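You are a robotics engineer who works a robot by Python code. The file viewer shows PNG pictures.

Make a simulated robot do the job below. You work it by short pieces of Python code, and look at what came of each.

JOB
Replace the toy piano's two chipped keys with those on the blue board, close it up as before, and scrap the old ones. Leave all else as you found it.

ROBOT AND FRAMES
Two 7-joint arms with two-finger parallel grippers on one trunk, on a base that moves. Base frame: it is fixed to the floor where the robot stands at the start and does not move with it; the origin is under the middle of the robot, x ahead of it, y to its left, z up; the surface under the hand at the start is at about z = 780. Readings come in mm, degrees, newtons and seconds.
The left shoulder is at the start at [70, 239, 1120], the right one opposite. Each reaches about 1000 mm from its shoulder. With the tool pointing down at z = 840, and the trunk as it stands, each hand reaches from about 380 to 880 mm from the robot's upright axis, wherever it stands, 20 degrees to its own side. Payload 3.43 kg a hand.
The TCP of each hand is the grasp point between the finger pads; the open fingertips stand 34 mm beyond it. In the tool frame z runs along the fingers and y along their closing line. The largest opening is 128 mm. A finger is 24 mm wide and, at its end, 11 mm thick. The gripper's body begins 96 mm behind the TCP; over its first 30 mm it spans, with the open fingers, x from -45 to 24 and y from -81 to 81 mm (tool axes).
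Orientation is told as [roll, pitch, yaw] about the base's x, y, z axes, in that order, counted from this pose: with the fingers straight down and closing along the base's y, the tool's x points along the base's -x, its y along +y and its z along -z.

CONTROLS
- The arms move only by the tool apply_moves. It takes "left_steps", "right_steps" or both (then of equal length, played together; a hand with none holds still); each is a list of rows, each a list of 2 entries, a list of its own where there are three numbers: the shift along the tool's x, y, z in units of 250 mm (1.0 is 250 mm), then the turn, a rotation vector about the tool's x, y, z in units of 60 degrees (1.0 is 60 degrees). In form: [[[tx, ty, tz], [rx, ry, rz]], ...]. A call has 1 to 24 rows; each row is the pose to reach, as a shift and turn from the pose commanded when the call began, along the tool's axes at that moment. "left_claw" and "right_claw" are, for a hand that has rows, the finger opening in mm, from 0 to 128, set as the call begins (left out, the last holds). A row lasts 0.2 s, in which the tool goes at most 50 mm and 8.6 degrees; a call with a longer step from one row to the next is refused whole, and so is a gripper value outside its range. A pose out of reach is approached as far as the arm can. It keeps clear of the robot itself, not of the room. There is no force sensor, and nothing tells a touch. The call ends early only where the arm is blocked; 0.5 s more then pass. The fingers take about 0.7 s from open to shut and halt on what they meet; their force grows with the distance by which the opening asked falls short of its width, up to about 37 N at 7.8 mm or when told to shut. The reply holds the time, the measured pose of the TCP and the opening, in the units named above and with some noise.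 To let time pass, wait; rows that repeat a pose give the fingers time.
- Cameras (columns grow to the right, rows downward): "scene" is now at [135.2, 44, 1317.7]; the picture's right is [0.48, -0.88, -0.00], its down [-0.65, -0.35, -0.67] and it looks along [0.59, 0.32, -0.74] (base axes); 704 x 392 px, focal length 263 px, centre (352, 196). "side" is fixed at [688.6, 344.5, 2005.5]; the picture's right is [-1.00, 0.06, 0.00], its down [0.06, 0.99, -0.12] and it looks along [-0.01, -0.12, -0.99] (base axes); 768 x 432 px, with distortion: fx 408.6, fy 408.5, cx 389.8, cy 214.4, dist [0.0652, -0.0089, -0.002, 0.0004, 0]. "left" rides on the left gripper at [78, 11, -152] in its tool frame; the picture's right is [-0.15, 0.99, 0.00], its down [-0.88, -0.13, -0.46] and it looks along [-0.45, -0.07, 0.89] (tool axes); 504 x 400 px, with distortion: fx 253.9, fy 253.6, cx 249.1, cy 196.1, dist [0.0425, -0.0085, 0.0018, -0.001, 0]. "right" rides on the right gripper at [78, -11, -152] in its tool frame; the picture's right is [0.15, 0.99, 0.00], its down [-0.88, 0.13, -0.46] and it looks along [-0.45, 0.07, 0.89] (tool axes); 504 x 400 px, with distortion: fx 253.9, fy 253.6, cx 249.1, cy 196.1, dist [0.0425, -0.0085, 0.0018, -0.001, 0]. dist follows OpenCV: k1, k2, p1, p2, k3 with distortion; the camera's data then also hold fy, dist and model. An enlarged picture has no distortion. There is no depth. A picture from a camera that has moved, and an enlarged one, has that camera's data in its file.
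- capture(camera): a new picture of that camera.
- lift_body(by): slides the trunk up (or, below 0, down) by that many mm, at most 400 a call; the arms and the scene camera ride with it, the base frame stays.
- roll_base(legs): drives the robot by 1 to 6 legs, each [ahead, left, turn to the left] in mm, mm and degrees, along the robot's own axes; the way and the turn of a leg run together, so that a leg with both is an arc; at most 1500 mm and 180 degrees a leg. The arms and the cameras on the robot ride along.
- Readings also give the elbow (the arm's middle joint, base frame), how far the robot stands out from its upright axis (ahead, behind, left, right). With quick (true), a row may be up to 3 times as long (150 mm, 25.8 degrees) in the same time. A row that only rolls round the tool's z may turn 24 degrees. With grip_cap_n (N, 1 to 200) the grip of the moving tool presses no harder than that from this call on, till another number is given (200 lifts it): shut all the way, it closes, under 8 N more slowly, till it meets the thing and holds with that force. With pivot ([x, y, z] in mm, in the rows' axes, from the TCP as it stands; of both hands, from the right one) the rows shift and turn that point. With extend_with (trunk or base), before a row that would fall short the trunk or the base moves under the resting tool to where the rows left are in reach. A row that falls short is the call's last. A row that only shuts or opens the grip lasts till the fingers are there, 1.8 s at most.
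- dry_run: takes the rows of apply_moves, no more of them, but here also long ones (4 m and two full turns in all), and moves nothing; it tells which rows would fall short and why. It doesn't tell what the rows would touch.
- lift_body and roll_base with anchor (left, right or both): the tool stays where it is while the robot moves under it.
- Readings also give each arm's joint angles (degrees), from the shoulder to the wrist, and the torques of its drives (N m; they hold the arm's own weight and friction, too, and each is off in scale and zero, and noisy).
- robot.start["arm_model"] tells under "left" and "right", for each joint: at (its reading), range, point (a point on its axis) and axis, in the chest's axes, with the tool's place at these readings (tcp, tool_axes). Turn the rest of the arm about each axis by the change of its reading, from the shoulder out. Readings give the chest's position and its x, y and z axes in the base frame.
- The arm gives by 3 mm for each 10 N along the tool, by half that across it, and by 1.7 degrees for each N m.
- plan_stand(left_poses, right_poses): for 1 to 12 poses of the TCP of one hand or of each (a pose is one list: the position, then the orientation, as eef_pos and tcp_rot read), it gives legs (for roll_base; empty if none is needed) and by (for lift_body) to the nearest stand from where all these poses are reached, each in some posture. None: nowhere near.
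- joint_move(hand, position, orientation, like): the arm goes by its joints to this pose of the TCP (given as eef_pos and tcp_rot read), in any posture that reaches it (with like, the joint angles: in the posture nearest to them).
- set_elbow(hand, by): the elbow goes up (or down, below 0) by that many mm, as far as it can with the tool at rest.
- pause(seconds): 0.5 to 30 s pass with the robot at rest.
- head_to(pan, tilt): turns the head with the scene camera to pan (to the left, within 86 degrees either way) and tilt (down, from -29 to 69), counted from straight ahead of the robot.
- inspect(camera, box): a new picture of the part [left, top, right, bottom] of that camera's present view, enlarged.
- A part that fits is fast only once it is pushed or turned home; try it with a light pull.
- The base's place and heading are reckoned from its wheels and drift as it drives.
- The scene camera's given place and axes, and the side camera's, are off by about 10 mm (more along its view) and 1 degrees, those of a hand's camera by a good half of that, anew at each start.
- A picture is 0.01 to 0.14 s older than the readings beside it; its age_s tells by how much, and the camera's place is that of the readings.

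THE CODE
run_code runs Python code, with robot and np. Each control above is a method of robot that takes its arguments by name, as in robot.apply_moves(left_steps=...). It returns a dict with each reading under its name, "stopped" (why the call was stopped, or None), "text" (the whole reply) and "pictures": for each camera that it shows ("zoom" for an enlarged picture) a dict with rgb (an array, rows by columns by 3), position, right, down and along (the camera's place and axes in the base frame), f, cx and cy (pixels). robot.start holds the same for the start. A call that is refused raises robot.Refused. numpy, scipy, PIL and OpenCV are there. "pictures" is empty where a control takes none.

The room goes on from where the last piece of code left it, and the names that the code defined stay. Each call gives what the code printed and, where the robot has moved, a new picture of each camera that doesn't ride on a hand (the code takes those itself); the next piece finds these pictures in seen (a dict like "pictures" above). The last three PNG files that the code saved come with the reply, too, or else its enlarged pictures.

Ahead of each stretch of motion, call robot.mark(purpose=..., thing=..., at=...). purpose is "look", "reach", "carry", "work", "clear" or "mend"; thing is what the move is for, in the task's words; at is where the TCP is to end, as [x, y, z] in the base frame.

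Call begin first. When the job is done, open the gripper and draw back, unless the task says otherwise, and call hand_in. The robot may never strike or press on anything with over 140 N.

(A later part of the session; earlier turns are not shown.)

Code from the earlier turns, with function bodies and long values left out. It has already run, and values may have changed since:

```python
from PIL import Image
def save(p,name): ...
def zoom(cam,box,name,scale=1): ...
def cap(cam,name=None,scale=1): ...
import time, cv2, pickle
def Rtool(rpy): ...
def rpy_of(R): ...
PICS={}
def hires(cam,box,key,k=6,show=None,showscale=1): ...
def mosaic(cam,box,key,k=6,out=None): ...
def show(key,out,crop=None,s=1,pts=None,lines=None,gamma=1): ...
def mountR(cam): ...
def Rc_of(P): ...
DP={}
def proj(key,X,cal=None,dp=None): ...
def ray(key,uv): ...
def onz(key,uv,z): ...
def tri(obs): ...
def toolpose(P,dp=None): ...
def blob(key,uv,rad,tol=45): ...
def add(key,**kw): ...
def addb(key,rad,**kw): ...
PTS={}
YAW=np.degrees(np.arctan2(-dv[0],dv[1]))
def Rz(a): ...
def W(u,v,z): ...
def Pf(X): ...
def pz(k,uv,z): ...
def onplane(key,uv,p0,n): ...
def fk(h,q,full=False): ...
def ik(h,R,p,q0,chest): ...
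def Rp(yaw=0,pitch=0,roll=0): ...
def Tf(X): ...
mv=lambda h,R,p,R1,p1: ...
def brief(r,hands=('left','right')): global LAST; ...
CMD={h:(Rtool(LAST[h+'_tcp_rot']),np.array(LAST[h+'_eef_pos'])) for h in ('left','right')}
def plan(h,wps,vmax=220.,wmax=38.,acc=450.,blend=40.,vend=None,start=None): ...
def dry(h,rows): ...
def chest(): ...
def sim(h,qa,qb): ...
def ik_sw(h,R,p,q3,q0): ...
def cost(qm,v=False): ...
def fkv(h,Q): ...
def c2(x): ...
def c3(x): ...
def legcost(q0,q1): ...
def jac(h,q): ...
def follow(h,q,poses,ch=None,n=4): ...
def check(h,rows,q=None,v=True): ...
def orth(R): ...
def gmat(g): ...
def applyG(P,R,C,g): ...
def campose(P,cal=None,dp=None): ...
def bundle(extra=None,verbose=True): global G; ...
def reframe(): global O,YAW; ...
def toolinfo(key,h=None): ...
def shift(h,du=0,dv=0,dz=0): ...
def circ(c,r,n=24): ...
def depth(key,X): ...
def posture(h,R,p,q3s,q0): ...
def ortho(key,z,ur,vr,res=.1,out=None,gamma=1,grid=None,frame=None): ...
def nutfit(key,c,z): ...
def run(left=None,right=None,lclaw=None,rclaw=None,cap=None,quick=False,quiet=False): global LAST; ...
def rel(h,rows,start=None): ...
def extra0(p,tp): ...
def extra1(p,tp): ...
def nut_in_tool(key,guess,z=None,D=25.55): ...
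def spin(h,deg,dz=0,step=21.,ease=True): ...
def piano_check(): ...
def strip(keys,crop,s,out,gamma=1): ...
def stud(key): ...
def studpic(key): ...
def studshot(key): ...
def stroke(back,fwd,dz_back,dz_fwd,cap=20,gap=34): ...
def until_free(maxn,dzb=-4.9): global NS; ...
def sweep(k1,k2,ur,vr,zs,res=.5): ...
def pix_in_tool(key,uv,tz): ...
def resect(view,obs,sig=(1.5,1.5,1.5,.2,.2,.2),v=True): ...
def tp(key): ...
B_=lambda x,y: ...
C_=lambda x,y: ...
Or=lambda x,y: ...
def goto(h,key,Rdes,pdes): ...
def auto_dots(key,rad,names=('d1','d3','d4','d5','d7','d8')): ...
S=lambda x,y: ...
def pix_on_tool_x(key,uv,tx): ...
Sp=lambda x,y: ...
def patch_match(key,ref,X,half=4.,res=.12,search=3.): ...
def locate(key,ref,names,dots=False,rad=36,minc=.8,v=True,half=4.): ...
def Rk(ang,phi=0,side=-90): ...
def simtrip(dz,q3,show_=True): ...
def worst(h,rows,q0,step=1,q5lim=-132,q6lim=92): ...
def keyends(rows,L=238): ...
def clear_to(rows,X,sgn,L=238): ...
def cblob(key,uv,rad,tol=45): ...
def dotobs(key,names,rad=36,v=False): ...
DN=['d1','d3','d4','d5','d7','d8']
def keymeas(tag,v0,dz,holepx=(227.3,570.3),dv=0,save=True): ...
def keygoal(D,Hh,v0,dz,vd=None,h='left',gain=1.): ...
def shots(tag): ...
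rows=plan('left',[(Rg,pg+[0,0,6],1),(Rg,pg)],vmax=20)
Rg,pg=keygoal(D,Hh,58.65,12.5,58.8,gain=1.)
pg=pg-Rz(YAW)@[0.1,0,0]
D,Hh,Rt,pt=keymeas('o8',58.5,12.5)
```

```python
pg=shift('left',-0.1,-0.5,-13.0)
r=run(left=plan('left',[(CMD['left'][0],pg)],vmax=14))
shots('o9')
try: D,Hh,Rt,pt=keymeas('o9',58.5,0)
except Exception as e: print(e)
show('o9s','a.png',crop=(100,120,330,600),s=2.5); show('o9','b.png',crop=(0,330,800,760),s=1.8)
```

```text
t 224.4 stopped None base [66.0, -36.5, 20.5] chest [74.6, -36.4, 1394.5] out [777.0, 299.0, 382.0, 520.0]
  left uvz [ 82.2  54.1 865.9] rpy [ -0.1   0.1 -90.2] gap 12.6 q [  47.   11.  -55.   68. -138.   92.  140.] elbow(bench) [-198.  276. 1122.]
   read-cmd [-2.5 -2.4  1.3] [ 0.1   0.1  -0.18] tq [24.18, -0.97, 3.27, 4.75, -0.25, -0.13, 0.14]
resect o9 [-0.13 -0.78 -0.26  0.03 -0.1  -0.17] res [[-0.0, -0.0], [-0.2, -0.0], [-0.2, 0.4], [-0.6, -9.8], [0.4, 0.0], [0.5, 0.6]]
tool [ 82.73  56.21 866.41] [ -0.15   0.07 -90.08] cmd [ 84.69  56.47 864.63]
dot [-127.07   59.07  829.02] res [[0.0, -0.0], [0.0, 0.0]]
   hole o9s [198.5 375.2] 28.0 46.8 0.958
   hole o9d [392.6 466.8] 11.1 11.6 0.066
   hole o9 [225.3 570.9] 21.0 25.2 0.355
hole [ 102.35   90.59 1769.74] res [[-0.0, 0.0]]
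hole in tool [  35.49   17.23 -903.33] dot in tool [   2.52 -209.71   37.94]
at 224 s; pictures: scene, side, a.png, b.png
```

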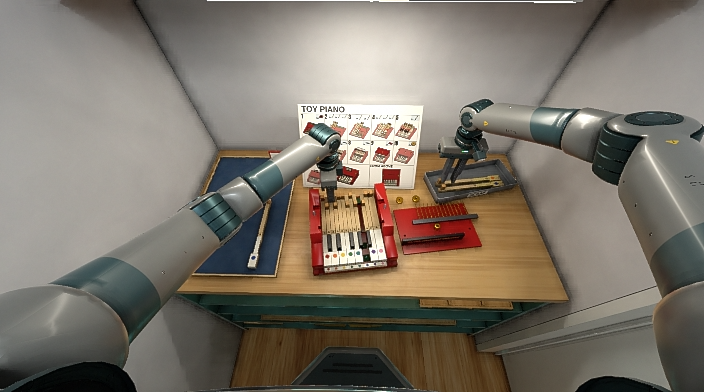

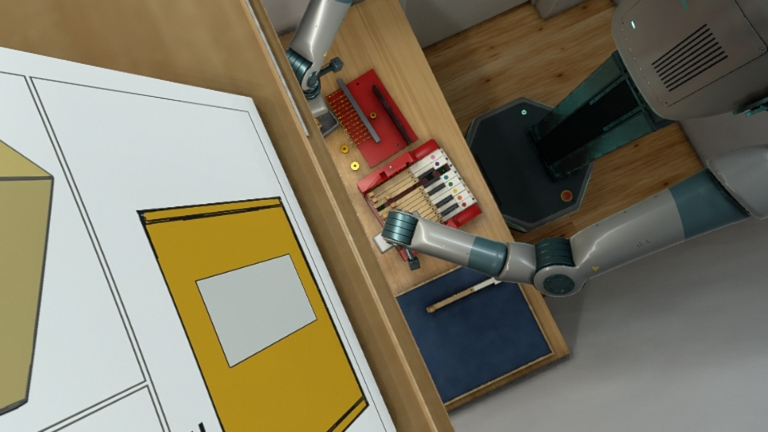

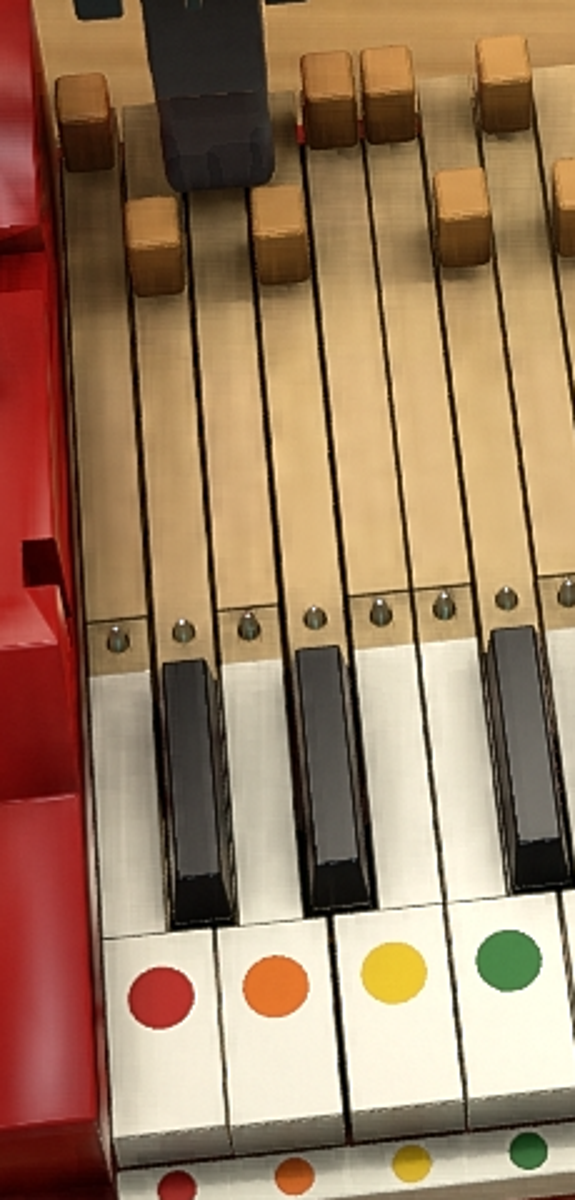

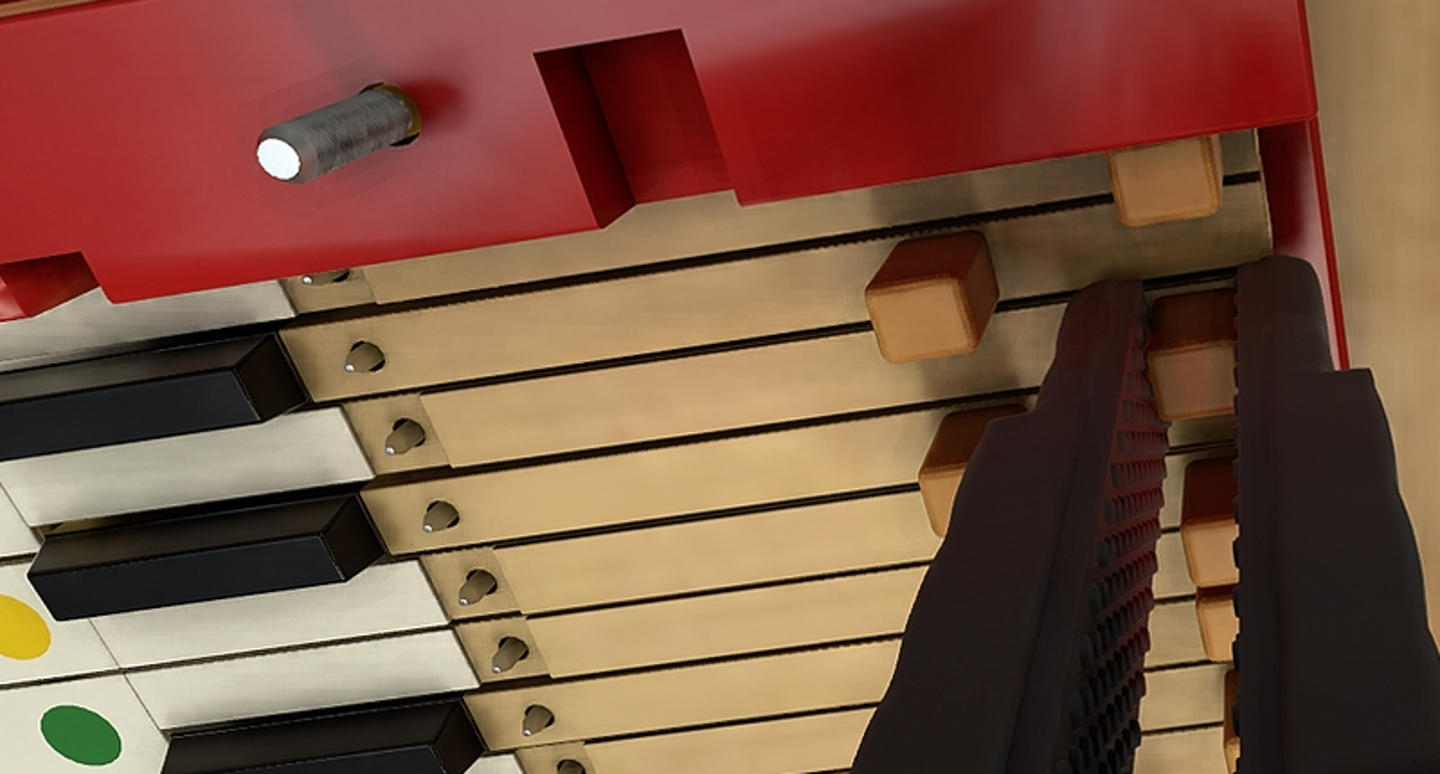

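```python
robot.mark(purpose='clear',thing='new orange key',at=shift('left',0,0,60).round().tolist())
r=run(left=[CMD['left']],lclaw=22)
Rc,pc=chest()
rows=plan('left',[(CMD['left'][0],shift('left',0,0,64),22),(Rp(262),W(114.8,281.2,925),45),(Rp(262),W(114.8,281.2,865),5),(Rp(262),W(114.8,281.2,842.2),0,70)])
ok,Q,E=check('left',rows); print(ok); dry('left',rows)
worst('left',rows[-9:],LAST['left_joint angles'],q5lim=-134,q6lim=94)
print(np.array([Pf(p) for R,p in rows]).round())
```

```text
t 224.9 stopped None base [66.0, -36.5, 20.5] chest [75.1, -36.3, 1394.4] out [777.0, 299.0, 382.0, 520.0]
  left uvz [ 83.   56.  864.2] rpy [ -0.2   0.2 -90.2] gap 22.0 q [  47.   11.  -55.   67. -138.   92.  140.] elbow(bench) [-194.  278. 1116.]
   read-cmd [-1.7 -0.5 -0.4] [ 0.2   0.2  -0.18] tq [25.47, -0.15, 3.96, 5.43, -0.28, 0.0, 0.21]
left 12 rows; end q [  44.   30.  -51.   67. -130.   84.  115.] margins [110.  34.  92.  65.  27.  17.  31.] elbow b 275.0 430.0 zmin 1122.0 end elbow [-238.  411. 1133.]
True
left 12 every row is in reach
[ 92. 111. 928.] eq [ -65. -123.   91.  350.    0.  143.] max b 367.0
[ 98. 153. 927.] eq [ -60. -125.   93.  374.    0.  137.] max b 397.0
[103. 196. 926.] eq [ -60. -123.   91.  403.    0.  133.] max b 424.0
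[109. 238. 926.] eq [ -55. -125.   92.  421.    0.  126.] max b 448.0
[114. 275. 916.] eq [ -50. -127.   93.  432.    0.  120.] max b 464.0
[115. 281. 885.] eq [ -45. -132.   91.  416.    0.  115.] max b 457.0
[115. 281. 864.] eq [ -45. -133.   89.  409.    0.  114.] max b 450.0
[115. 281. 850.] eq [ -45. -133.   88.  404.    0.  113.] max b 444.0
[115. 281. 842.] eq [ -45. -134.   87.  401.    0.  113.] max b 441.0
[[ 85.  56. 873.]
 [ 85.  56. 899.]
 [ 86.  70. 927.]
 [ 92. 111. 928.]
 [ 98. 153. 927.]
 [103. 196. 926.]
 [109. 238. 926.]
 [114. 275. 916.]
 [115. 281. 885.]
 [115. 281. 864.]
 [115. 281. 850.]
 [115. 281. 842.]]
at 225 s; pictures: scene, side
```

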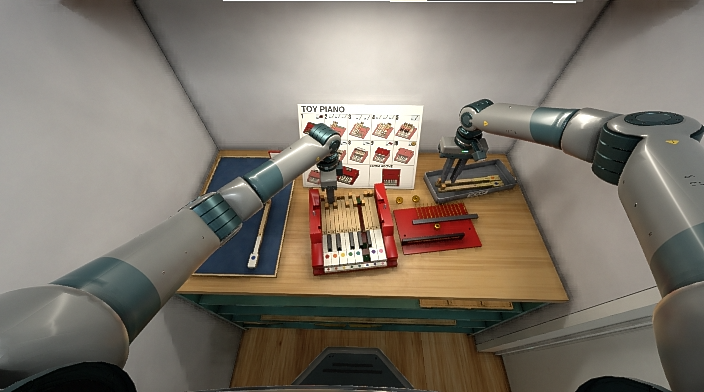

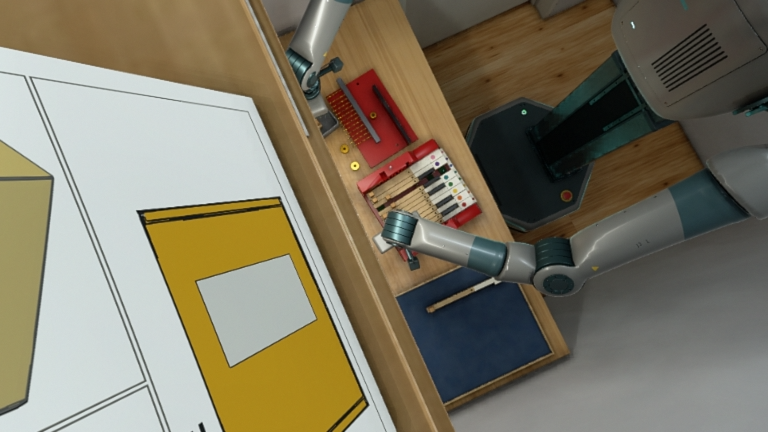

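```python
robot.mark(purpose='reach',thing='new blue key on the blue board',at=W(113,281,842).round().tolist())
rows=plan('left',[(CMD['left'][0],shift('left',0,0,64),22,150),(Rp(261.8),W(114.6,280.6,925),40),(Rp(261.8),W(114.6,280.6,872),5,160),(Rp(261.8),W(114.6,280.6,842.2),0,60)])
r=run(left=rows)
mosaic('left',[20,0,490,290],'b0',k=3,out='a.png')
mosaic('left',[190,130,300,218],'b0z',k=6,out='b.png')
Rt,pt=tp('b0')
mosaic('scene',[300,170,405,282],'b0s',k=6); show('b0s','c.png',s=1.5)
```

```text
t 228.5 stopped None base [66.0, -36.5, 20.5] chest [74.6, -34.7, 1395.4] out [777.0, 299.0, 525.0, 519.0]
  left uvz [112.5 281.7 843.9] rpy [  0.1  -0.1 -98.3] gap 22.0 q [  44.   31.  -51.   69. -129.   84.  116.] elbow(bench) [-241.  421. 1133.]
   read-cmd [-2.1  1.1  1.7] [-0.11 -0.08 -0.06] tq [23.16, 3.88, 3.95, 4.21, -0.3, -0.17, 0.06]
tool [113.48 280.74 844.24] [ -0.02  -0.1  -98.2 ] cmd [114.6 280.6 842.2]
at 229 s; pictures: scene, side, a.png, b.png, c.png
```

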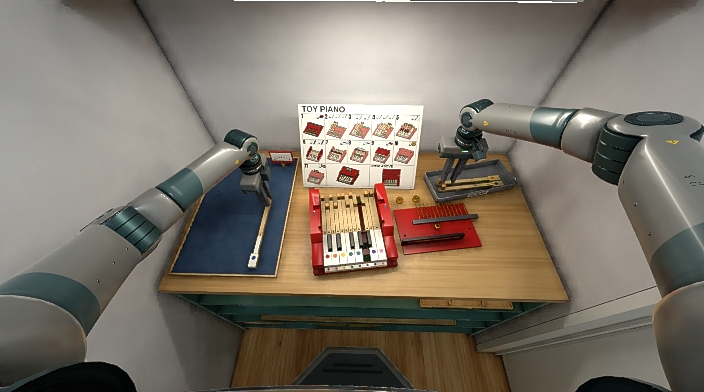

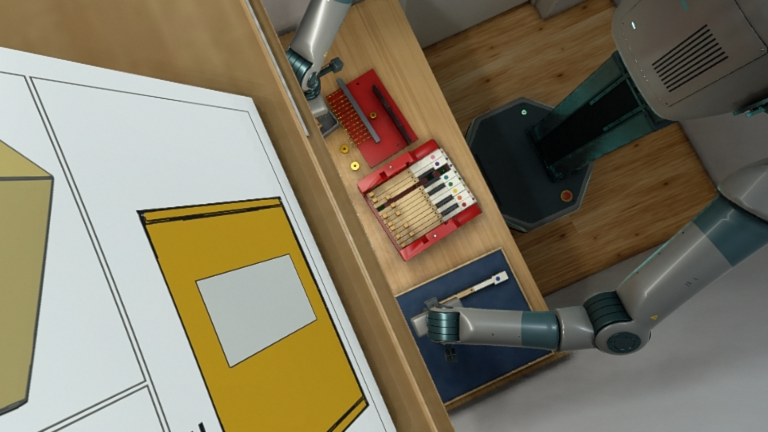

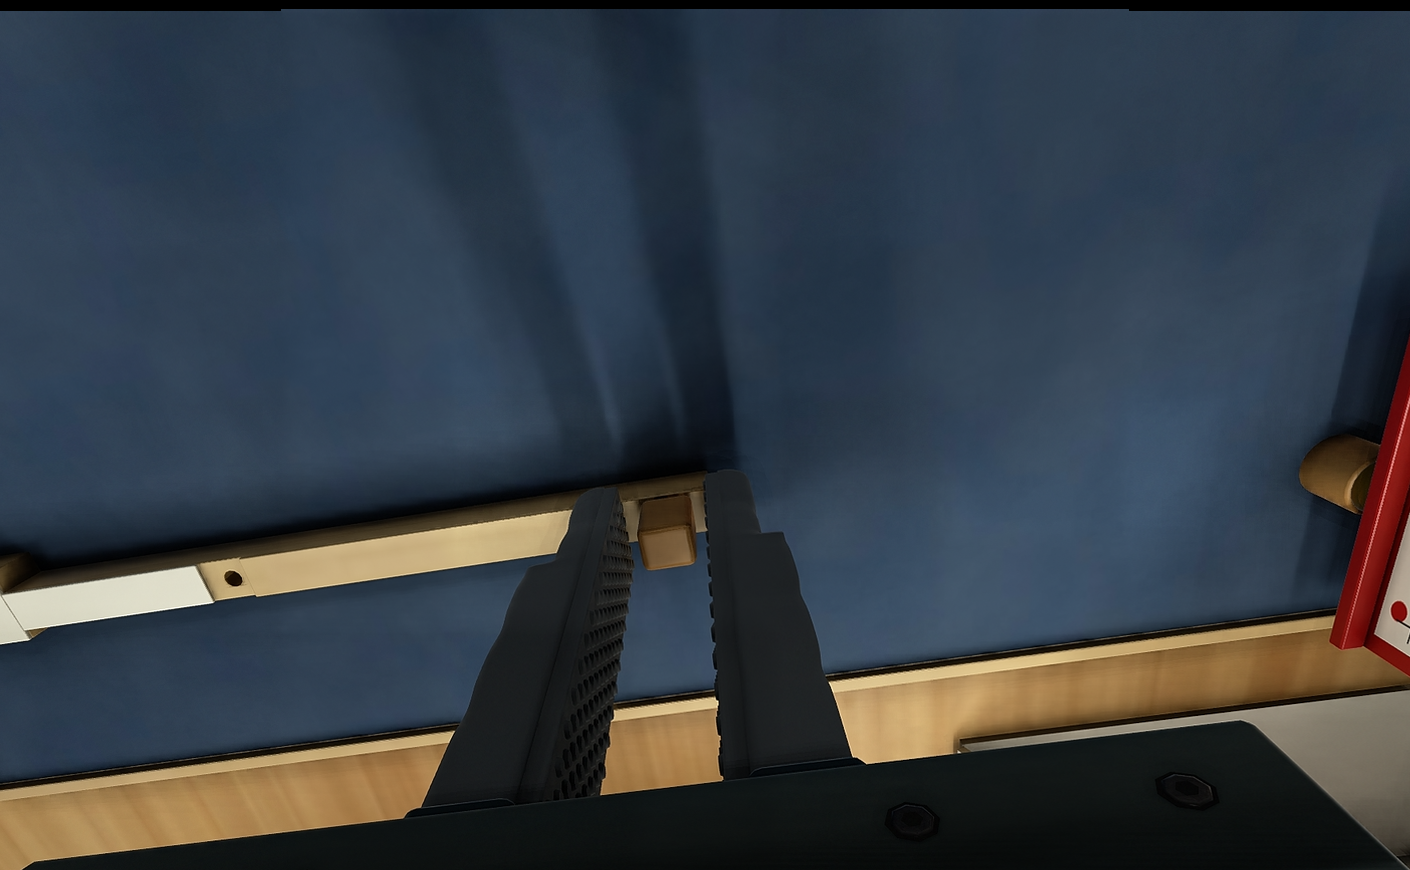

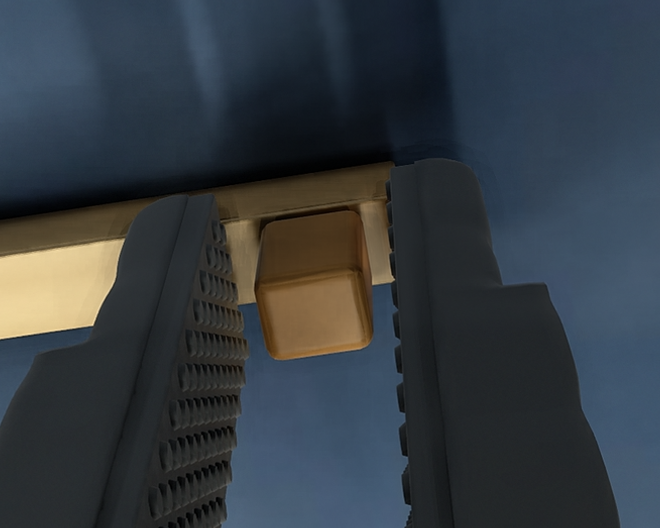

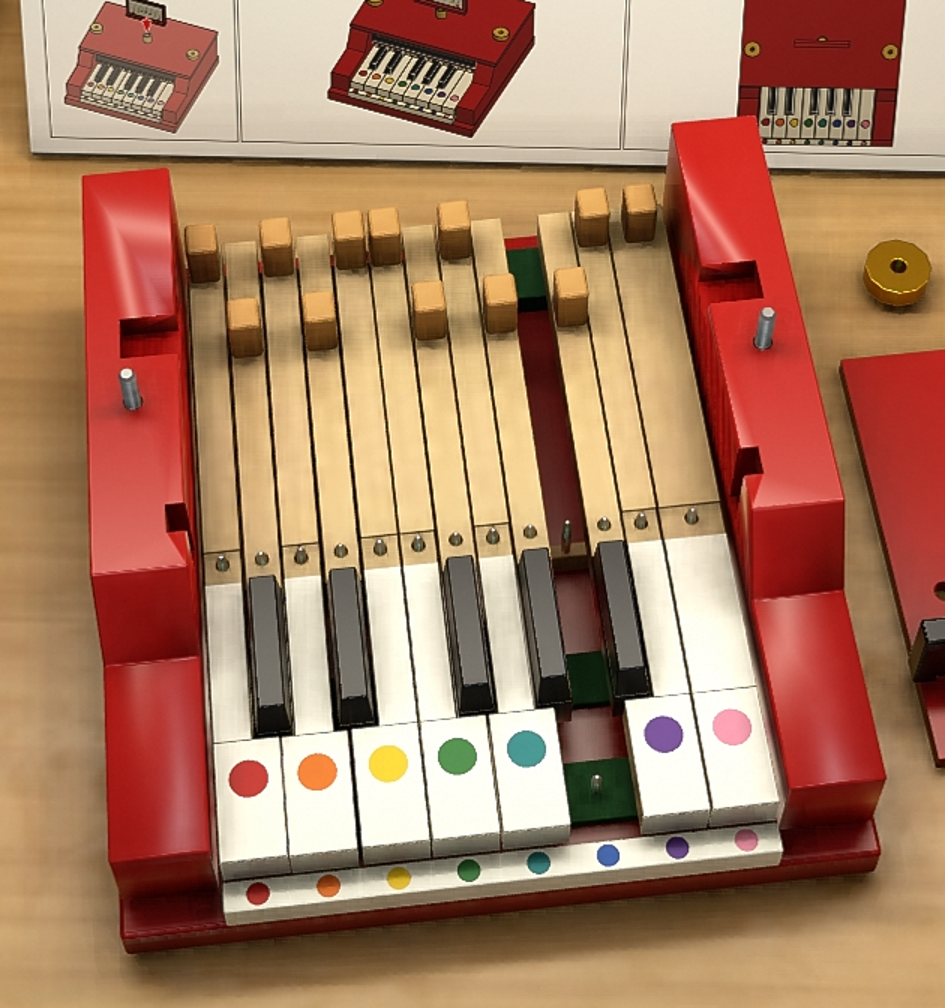

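```python
r=run(left=[CMD['left']],lclaw=0,cap=200)
mosaic('left',[20,0,490,290],'b1',k=3)
hp=cblob('b1',(232,578),16,tol=95); print(hp)
ht=pix_in_tool('b1',hp[0],41.1); print('hole in tool',ht.round(2))
assert 11<r['left_finger_gap']<14.5
vt=-37.0-ht[0]+0.8
wp=[(CMD['left'][0],shift('left',0,0,25),12),(Rp(264),W(106,215,962),55),(Rp(270.1),W(84.6,vt,962),22),(Rp(270.1),W(84.6,vt,935),3,120),(Rp(270.1),W(84.6,vt,911),0,45)]
rows=plan('left',wp)
print(clear_to(rows,W(0,112.3,889),-1).round().tolist())
ok,Q,E=check('left',rows); dry('left',rows); assert ok
robot.mark(purpose='carry',thing='new blue key to its slot in the piano',at=W(83,-37,866).round().tolist())
r=run(left=rows)
shots('b2'); show('b2','a.png'); show('b2s','b.png',s=1.5); show('b2d','c.png',s=1.3)
```

```text
t 229.1 stopped None base [66.0, -36.5, 20.5] chest [74.5, -34.7, 1395.4] out [777.0, 299.0, 524.0, 519.0]
  left uvz [112.6 281.  843.6] rpy [  0.   -0.1 -98.3] gap 13.0 q [  44.   31.  -51.   69. -129.   84.  116.] elbow(bench) [-243.  419. 1133.]
   read-cmd [-2.   0.4  1.4] [-0.1   0.01 -0.06] tq [22.51, 5.83, 3.94, 5.97, -0.28, -0.1, 0.08]
(array([231.64383507, 576.24709129]), 13.7, 18.5, np.float64(0.057))
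hole in tool [  -0.44 -128.45   41.1 ]
[[183.0, -93.0], [178.0, -70.0], [155.0, -37.0], [127.0, -5.0], [89.0, 15.0], [46.0, 19.0], [2.0, 19.0], [42.0, 19.0], [85.0, 19.0], [128.0, 19.0], [148.0, 7.0], [148.0, -9.0], [148.0, -17.0], [148.0, -26.0], [148.0, -32.0]]
left 15 rows; end q [  53.    1.  -57.   59. -137.   93.  143.] margins [110.  24.  90.  57.  27.  14.  27.] elbow b 200.0 421.0 zmin 1137.0 end elbow [-164.  200. 1152.]
left 15 every row is in reach
t 233.4 stopped None base [66.0, -36.5, 20.5] chest [74.0, -35.6, 1393.9] out [777.0, 299.0, 312.0, 521.0]
  left uvz [ 82.  -34.8 909.6] rpy [  0.2   0.  -90. ] gap 13.0 q [  52.    2.  -57.   62. -138.   94.  144.] elbow(bench) [-168.  208. 1146.]
   read-cmd [-2.6  0.9 -1.4] [ 0.   -0.2  -0.06] tq [26.01, -3.16, 3.88, 6.43, -0.28, -0.24, -0.11]
at 233 s; pictures: scene, side, a.png, b.png, c.png
```

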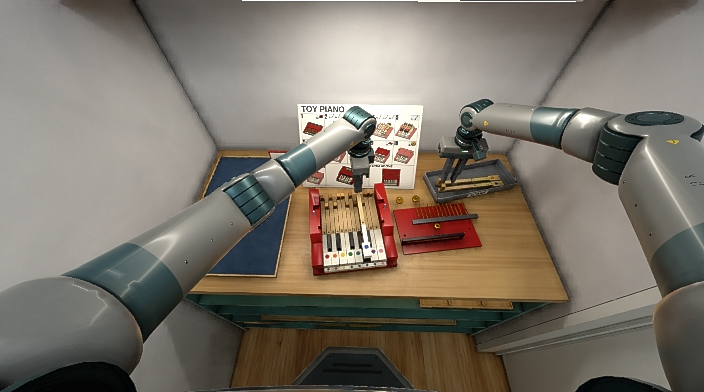

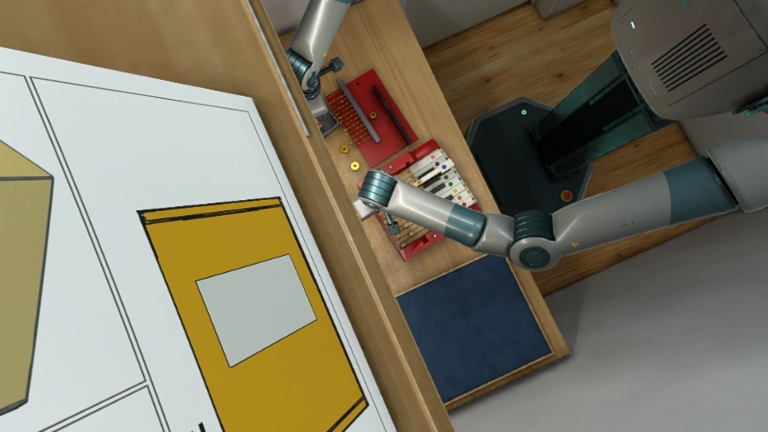

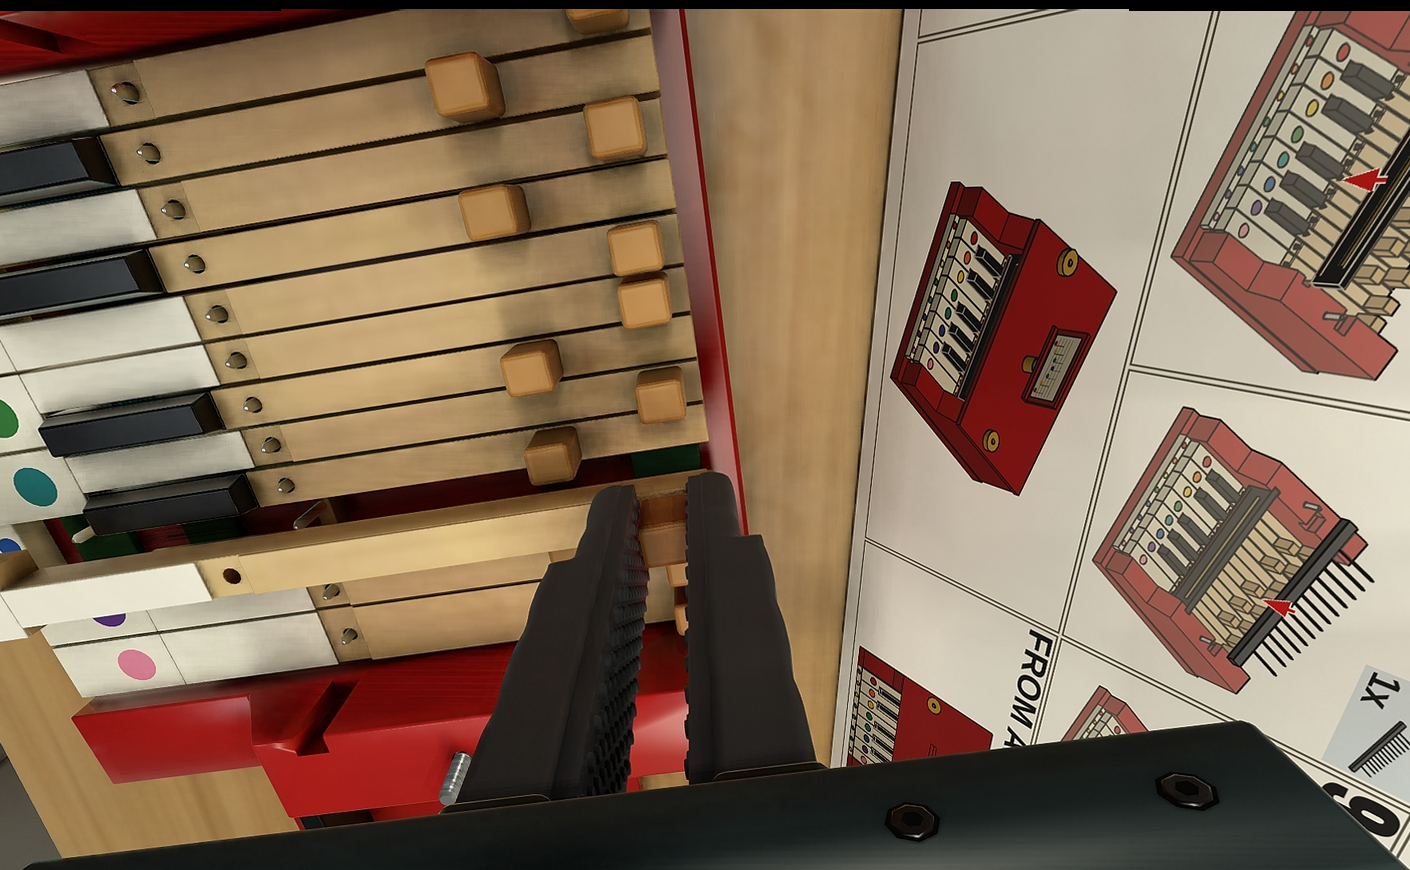

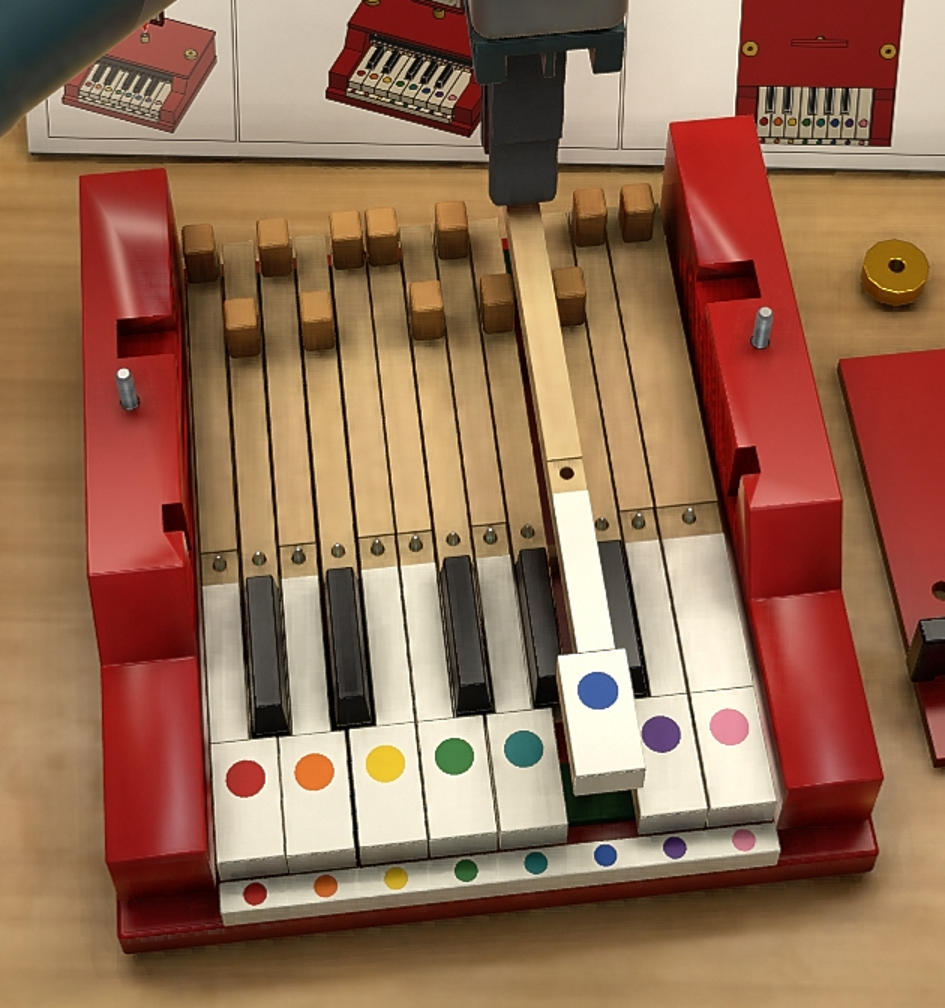

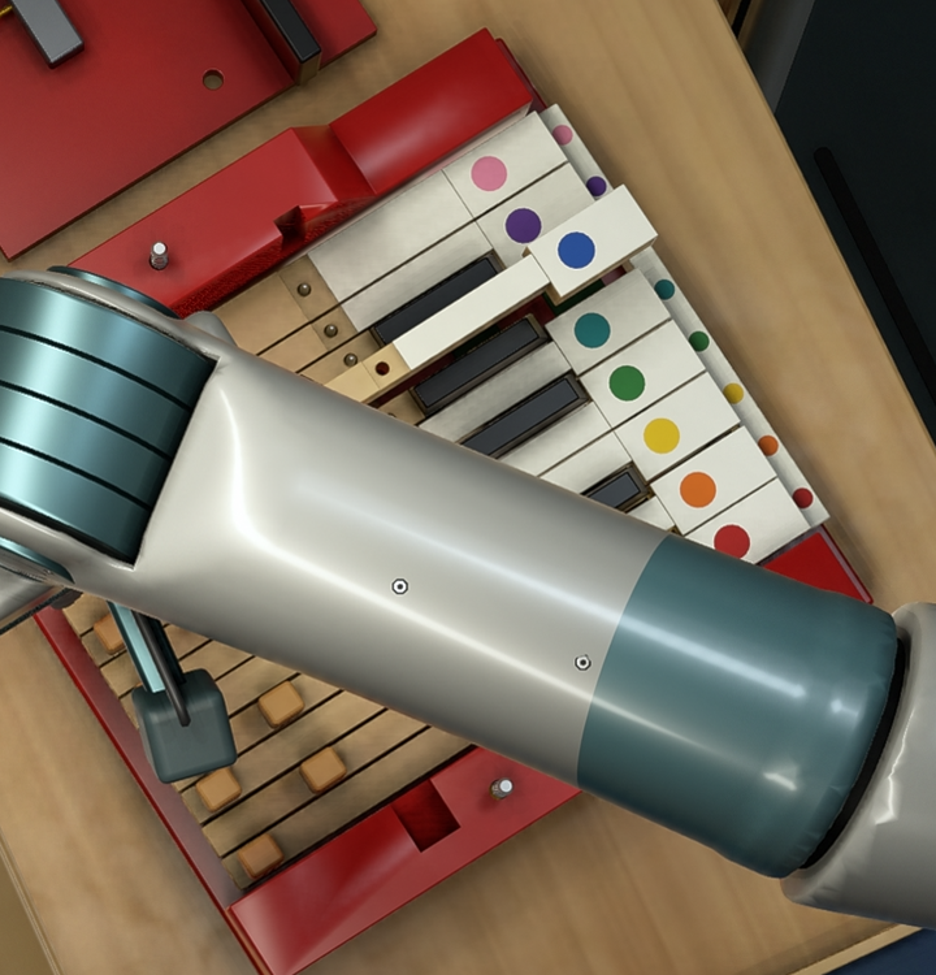

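```python
def keymeas2(tag,v0,vd,dz):
    ks,kd,kh=tag+'s',tag+'d',tag
    PICS[kd]['view']=kd; DP[kd]=np.zeros(6); DP[ks]=np.zeros(6)
    os_=dotobs(ks,DN)
    for n in ('studL','studR','ckLo','ckR'):
        q,c=patch_match(ks,'o4s',PTS[n],half=5.)
        if c>.85: os_.append((ks,PTS[n],q))
    resect(ks,os_,v=False); print('scene res',[(o[2]-proj(ks,o[1])).round(1).tolist() for o in os_])
    od=dotobs(kd,DN); sh=np.median([o[2]-proj(kd,o[1]) for o in od],0)
    Xd=W(-126.8,vd,829+dz); Xh=W(-45,v0,826.8+dz); ob=[]
    for k in (ks,kd):
        c,A,B,e=cblob(k,proj(k,Xd),36,tol=60); ob.append((k,c-(sh if k==kd else 0)))
        if e>.07: print('dot poor in',k,e)
    D=tri(ob); print('dot',Pf(D).round(2),'res',[(proj(k,D)-c).round(1).tolist() for k,c in ob])
    def dark(k,q,r=9):
        a=cv2.GaussianBlur(PICS[k]['rgb'].astype(np.float32).sum(2),(0,0),2); u,v=int(q[0]),int(q[1]); s=a[v-r:v+r+1,u-r:u+r+1]; j,i=np.unravel_index(s.argmin(),s.shape); return (u-r+i,v-r+j)
    ob=[]
    for k in (ks,kd):
        c,A,B,e=cblob(k,dark(k,proj(k,Xh)),16,tol=95); print('   hole',k,c.round(1),A,B,e)
        if e<.2: ob.append((k,c-(sh if k==kd else 0)))
    if len(ob)==2: Hh=tri(ob)
    elif ob: Hh=onz(*ob[0],D[2]-1.65)
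    else: return D,None
    print('hole',Pf(Hh).round(2),'res',[(proj(k,Hh)-c).round(1).tolist() for k,c in ob],'cmd',Pf(CMD['left'][1]).round(2))
    return D,Hh
D,Hh=keymeas2('b2',-37,-35.3,42)
z0=Pf(Hh)[2]
a=ortho('b2s',z0+.7,(-160,100),(-56,-18),res=.2,grid=10); c=ortho('b0s',827.3,(-160,100),(-56,-18),res=.2,grid=10)
Image.fromarray(np.hstack([a,c])).save('a.png')
```

```text
scene res [[-0.3, -0.0], [-0.0, 0.1], [-0.0, 0.1], [0.1, 0.1], [0.1, 0.1], [0.1, 0.1], [-0.1, 0.1], [0.0, -0.1], [0.1, -0.1], [-0.0, -0.1]]
dot [-128.11  -35.23  872.37] res [[0.0, -0.0], [0.0, 0.0]]
   hole b2s [377.3 315. ] 7.9 9.1 0.075
   hole b2d [293.6 283.1] 9.9 10.2 0.035
hole [-46.15 -36.33 870.83] res [[0.1, -0.0], [0.1, 0.1]] cmd [ 84.6  -35.76 911.  ]
at 233 s; pictures: a.png
```

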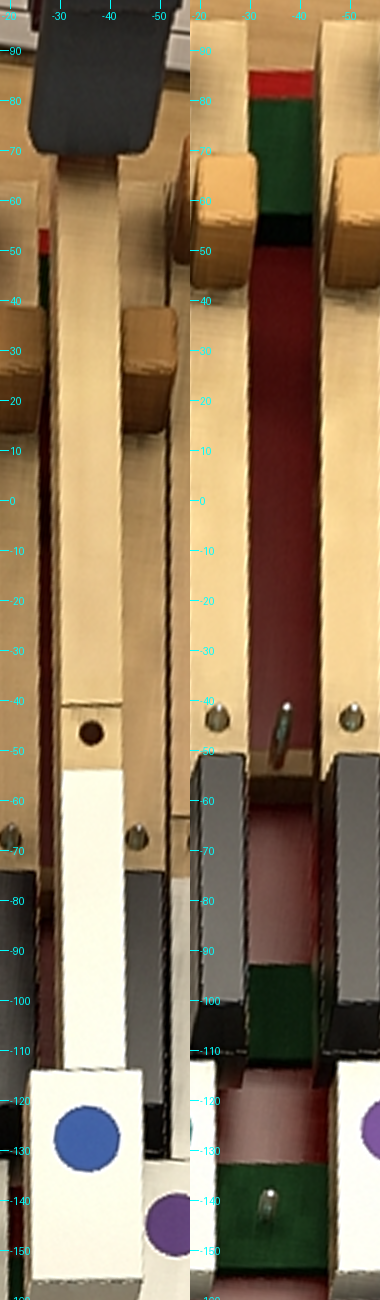

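```python
Rg,pg=keygoal(D,Hh,-36.9,21.5,-35.4,gain=1.)
rows=plan('left',[(Rg,pg+[0,0,14],3),(Rg,pg)],vmax=28)
r=run(left=rows)
shots('b3'); D,Hh=keymeas2('b3',-37,-35.3,22)
show('b3s','a.png',crop=(270,100,500,580),s=2.5)
```

```text
turn -0.28 shift [  1.15  -0.57 -22.53]
t 234.7 stopped None base [66.0, -36.5, 20.5] chest [74.1, -35.7, 1393.9] out [777.0, 299.0, 311.0, 521.0]
  left uvz [ 83.7 -37.6 888.6] rpy [  0.1   0.  -90.4] gap 13.0 q [  52.    1.  -58.   58. -138.   91.  143.] elbow(bench) [-172.  198. 1145.]
   read-cmd [-2.  -0.6  0.1] [-0.   -0.1  -0.18] tq [25.56, -3.95, 3.58, 5.86, -0.45, -0.28, 0.13]
scene res [[-0.0, 0.1], [-0.0, 0.0], [0.1, 0.0], [-0.0, 0.1], [0.1, 0.1], [-0.1, -0.1], [0.1, -0.1], [0.1, -0.1], [-0.2, -0.1]]
dot [-125.96  -33.7   851.2 ] res [[0.0, -0.0], [0.0, 0.0]]
   hole b3s [374.  331.8] 7.7 8.8 0.054
   hole b3d [287.5 295.3] 9.6 9.9 0.033
hole [-44.   -35.53 849.56] res [[0.1, -0.0], [0.0, 0.1]] cmd [ 85.75 -36.97 888.47]
at 235 s; pictures: scene, side, a.png
```

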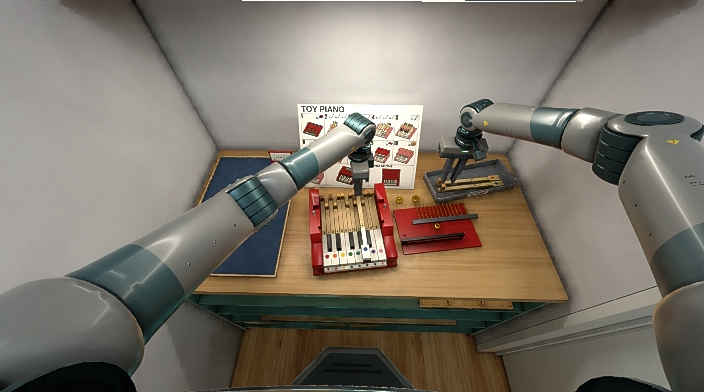

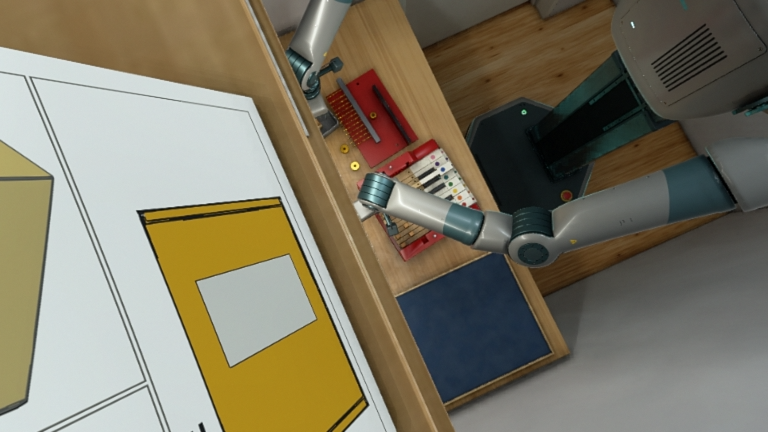

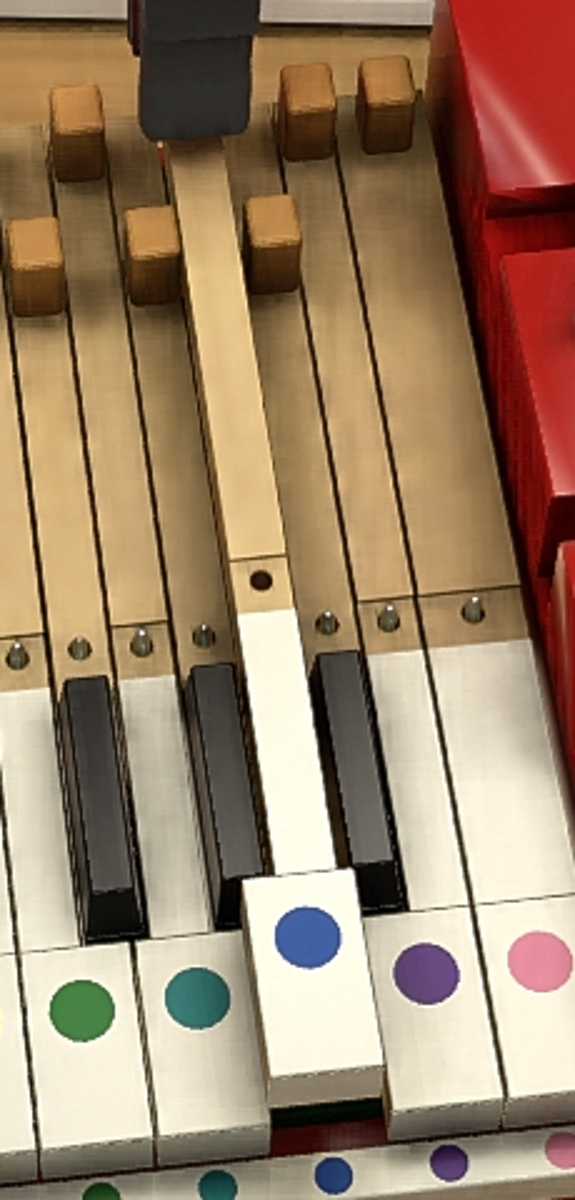

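```python
Rg=Rz(0.05)@CMD['left'][0]; pg=shift('left',-0.7,-1.05,-3.2)
r=run(left=[(Rg,pg+[0,0,2.2]),(Rg,pg+[0,0,1]),(Rg,pg)])
shots('b4'); D,Hh=keymeas2('b4',-37,-35.3,19.5)
show('b4s','a.png',crop=(270,100,500,580),s=2.5)
```

```text
t 235.6 stopped None base [66.0, -36.5, 20.5] chest [74.0, -35.6, 1393.9] out [777.0, 299.0, 311.0, 521.0]
  left uvz [ 81.9 -39.3 885.4] rpy [  0.1   0.  -90.4] gap 13.0 q [  52.    1.  -58.   58. -138.   91.  142.] elbow(bench) [-175.  197. 1143.]
   read-cmd [-3.2 -1.3  0.1] [-0.   -0.1  -0.23] tq [25.26, -3.5, 3.77, 5.16, -0.19, -0.11, 0.11]
scene res [[-0.3, -0.0], [0.0, 0.1], [-0.0, 0.0], [0.1, 0.0], [0.1, 0.1], [0.1, 0.1], [-0.3, 0.1], [0.1, -0.1], [0.2, -0.1], [0.0, -0.1]]
dot [-126.51  -34.26  848.15] res [[-0.0, 0.0], [-0.0, -0.0]]
   hole b4s [375.2 335.4] 7.6 8.7 0.044
   hole b4d [287.4 294.8] 9.6 9.9 0.044
hole [-44.56 -36.12 846.57] res [[0.1, -0.0], [0.1, 0.1]] cmd [ 85.05 -38.02 885.27]
at 236 s; pictures: scene, side, a.png
```

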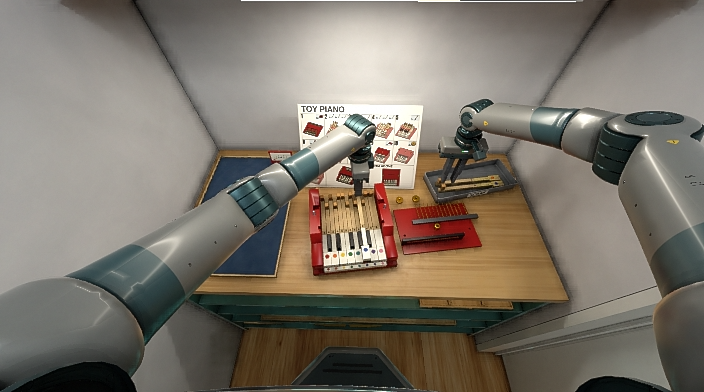

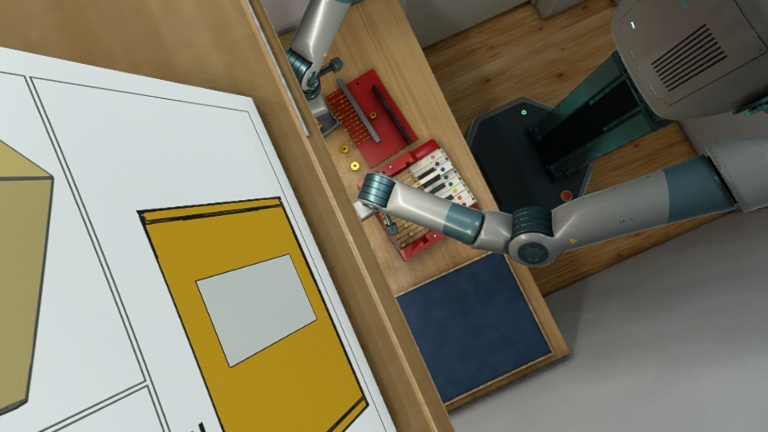

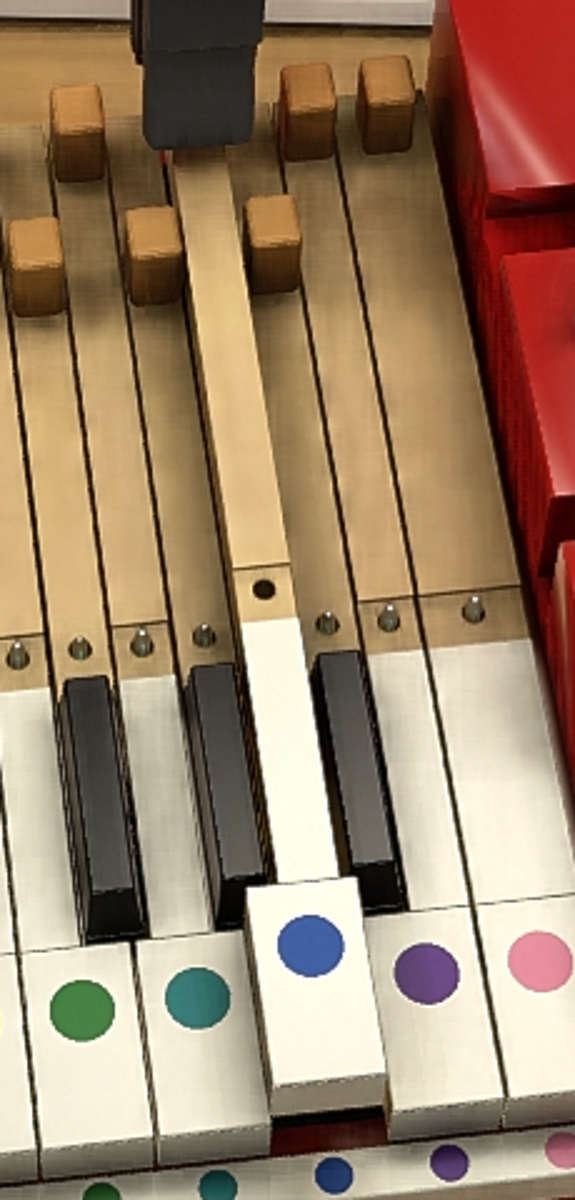

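```python
Rg=Rz(0.04)@CMD['left'][0]; pg=shift('left',-0.3,-0.85,-7.2)
r=run(left=[(Rg,pg+[0,0,6.7]),(Rg,pg+[0,0,5.5]),(Rg,pg+[0,0,3]),(Rg,pg)])
shots('b5'); D,Hh=keymeas2('b5',-37,-35.3,12.5)
show('b5s','a.png',crop=(270,100,500,580),s=2.5)
```

```text
t 236.8 stopped None base [66.0, -36.5, 20.5] chest [74.1, -35.7, 1393.9] out [777.0, 299.0, 310.0, 521.0]
  left uvz [ 83.1 -39.1 876.9] rpy [  0.1   0.  -90.4] gap 13.0 q [  52.    0.  -58.   56. -139.   90.  142.] elbow(bench) [-174.  194. 1142.]
   read-cmd [-1.6 -0.2 -1.2] [-0.   -0.1  -0.27] tq [24.82, -3.29, 3.37, 6.38, -0.25, -0.04, 0.02]
scene res [[-0.0, 0.1], [-0.0, 0.0], [0.1, 0.0], [-0.0, 0.1], [0.1, 0.1], [-0.2, 0.0], [-0.0, -0.1], [0.1, -0.2], [-0.0, -0.1]]
dot [-126.28  -35.1   840.41] res [[-0.0, 0.0], [-0.0, -0.0]]
   hole b5s [376.2 342. ] 7.6 8.6 0.059
   hole b5d [284.8 296.4] 9.4 9.8 0.034
hole [-44.33 -37.   838.83] res [[0.1, -0.0], [0.1, 0.1]] cmd [ 84.75 -38.87 878.07]
at 237 s; pictures: scene, side, a.png
```

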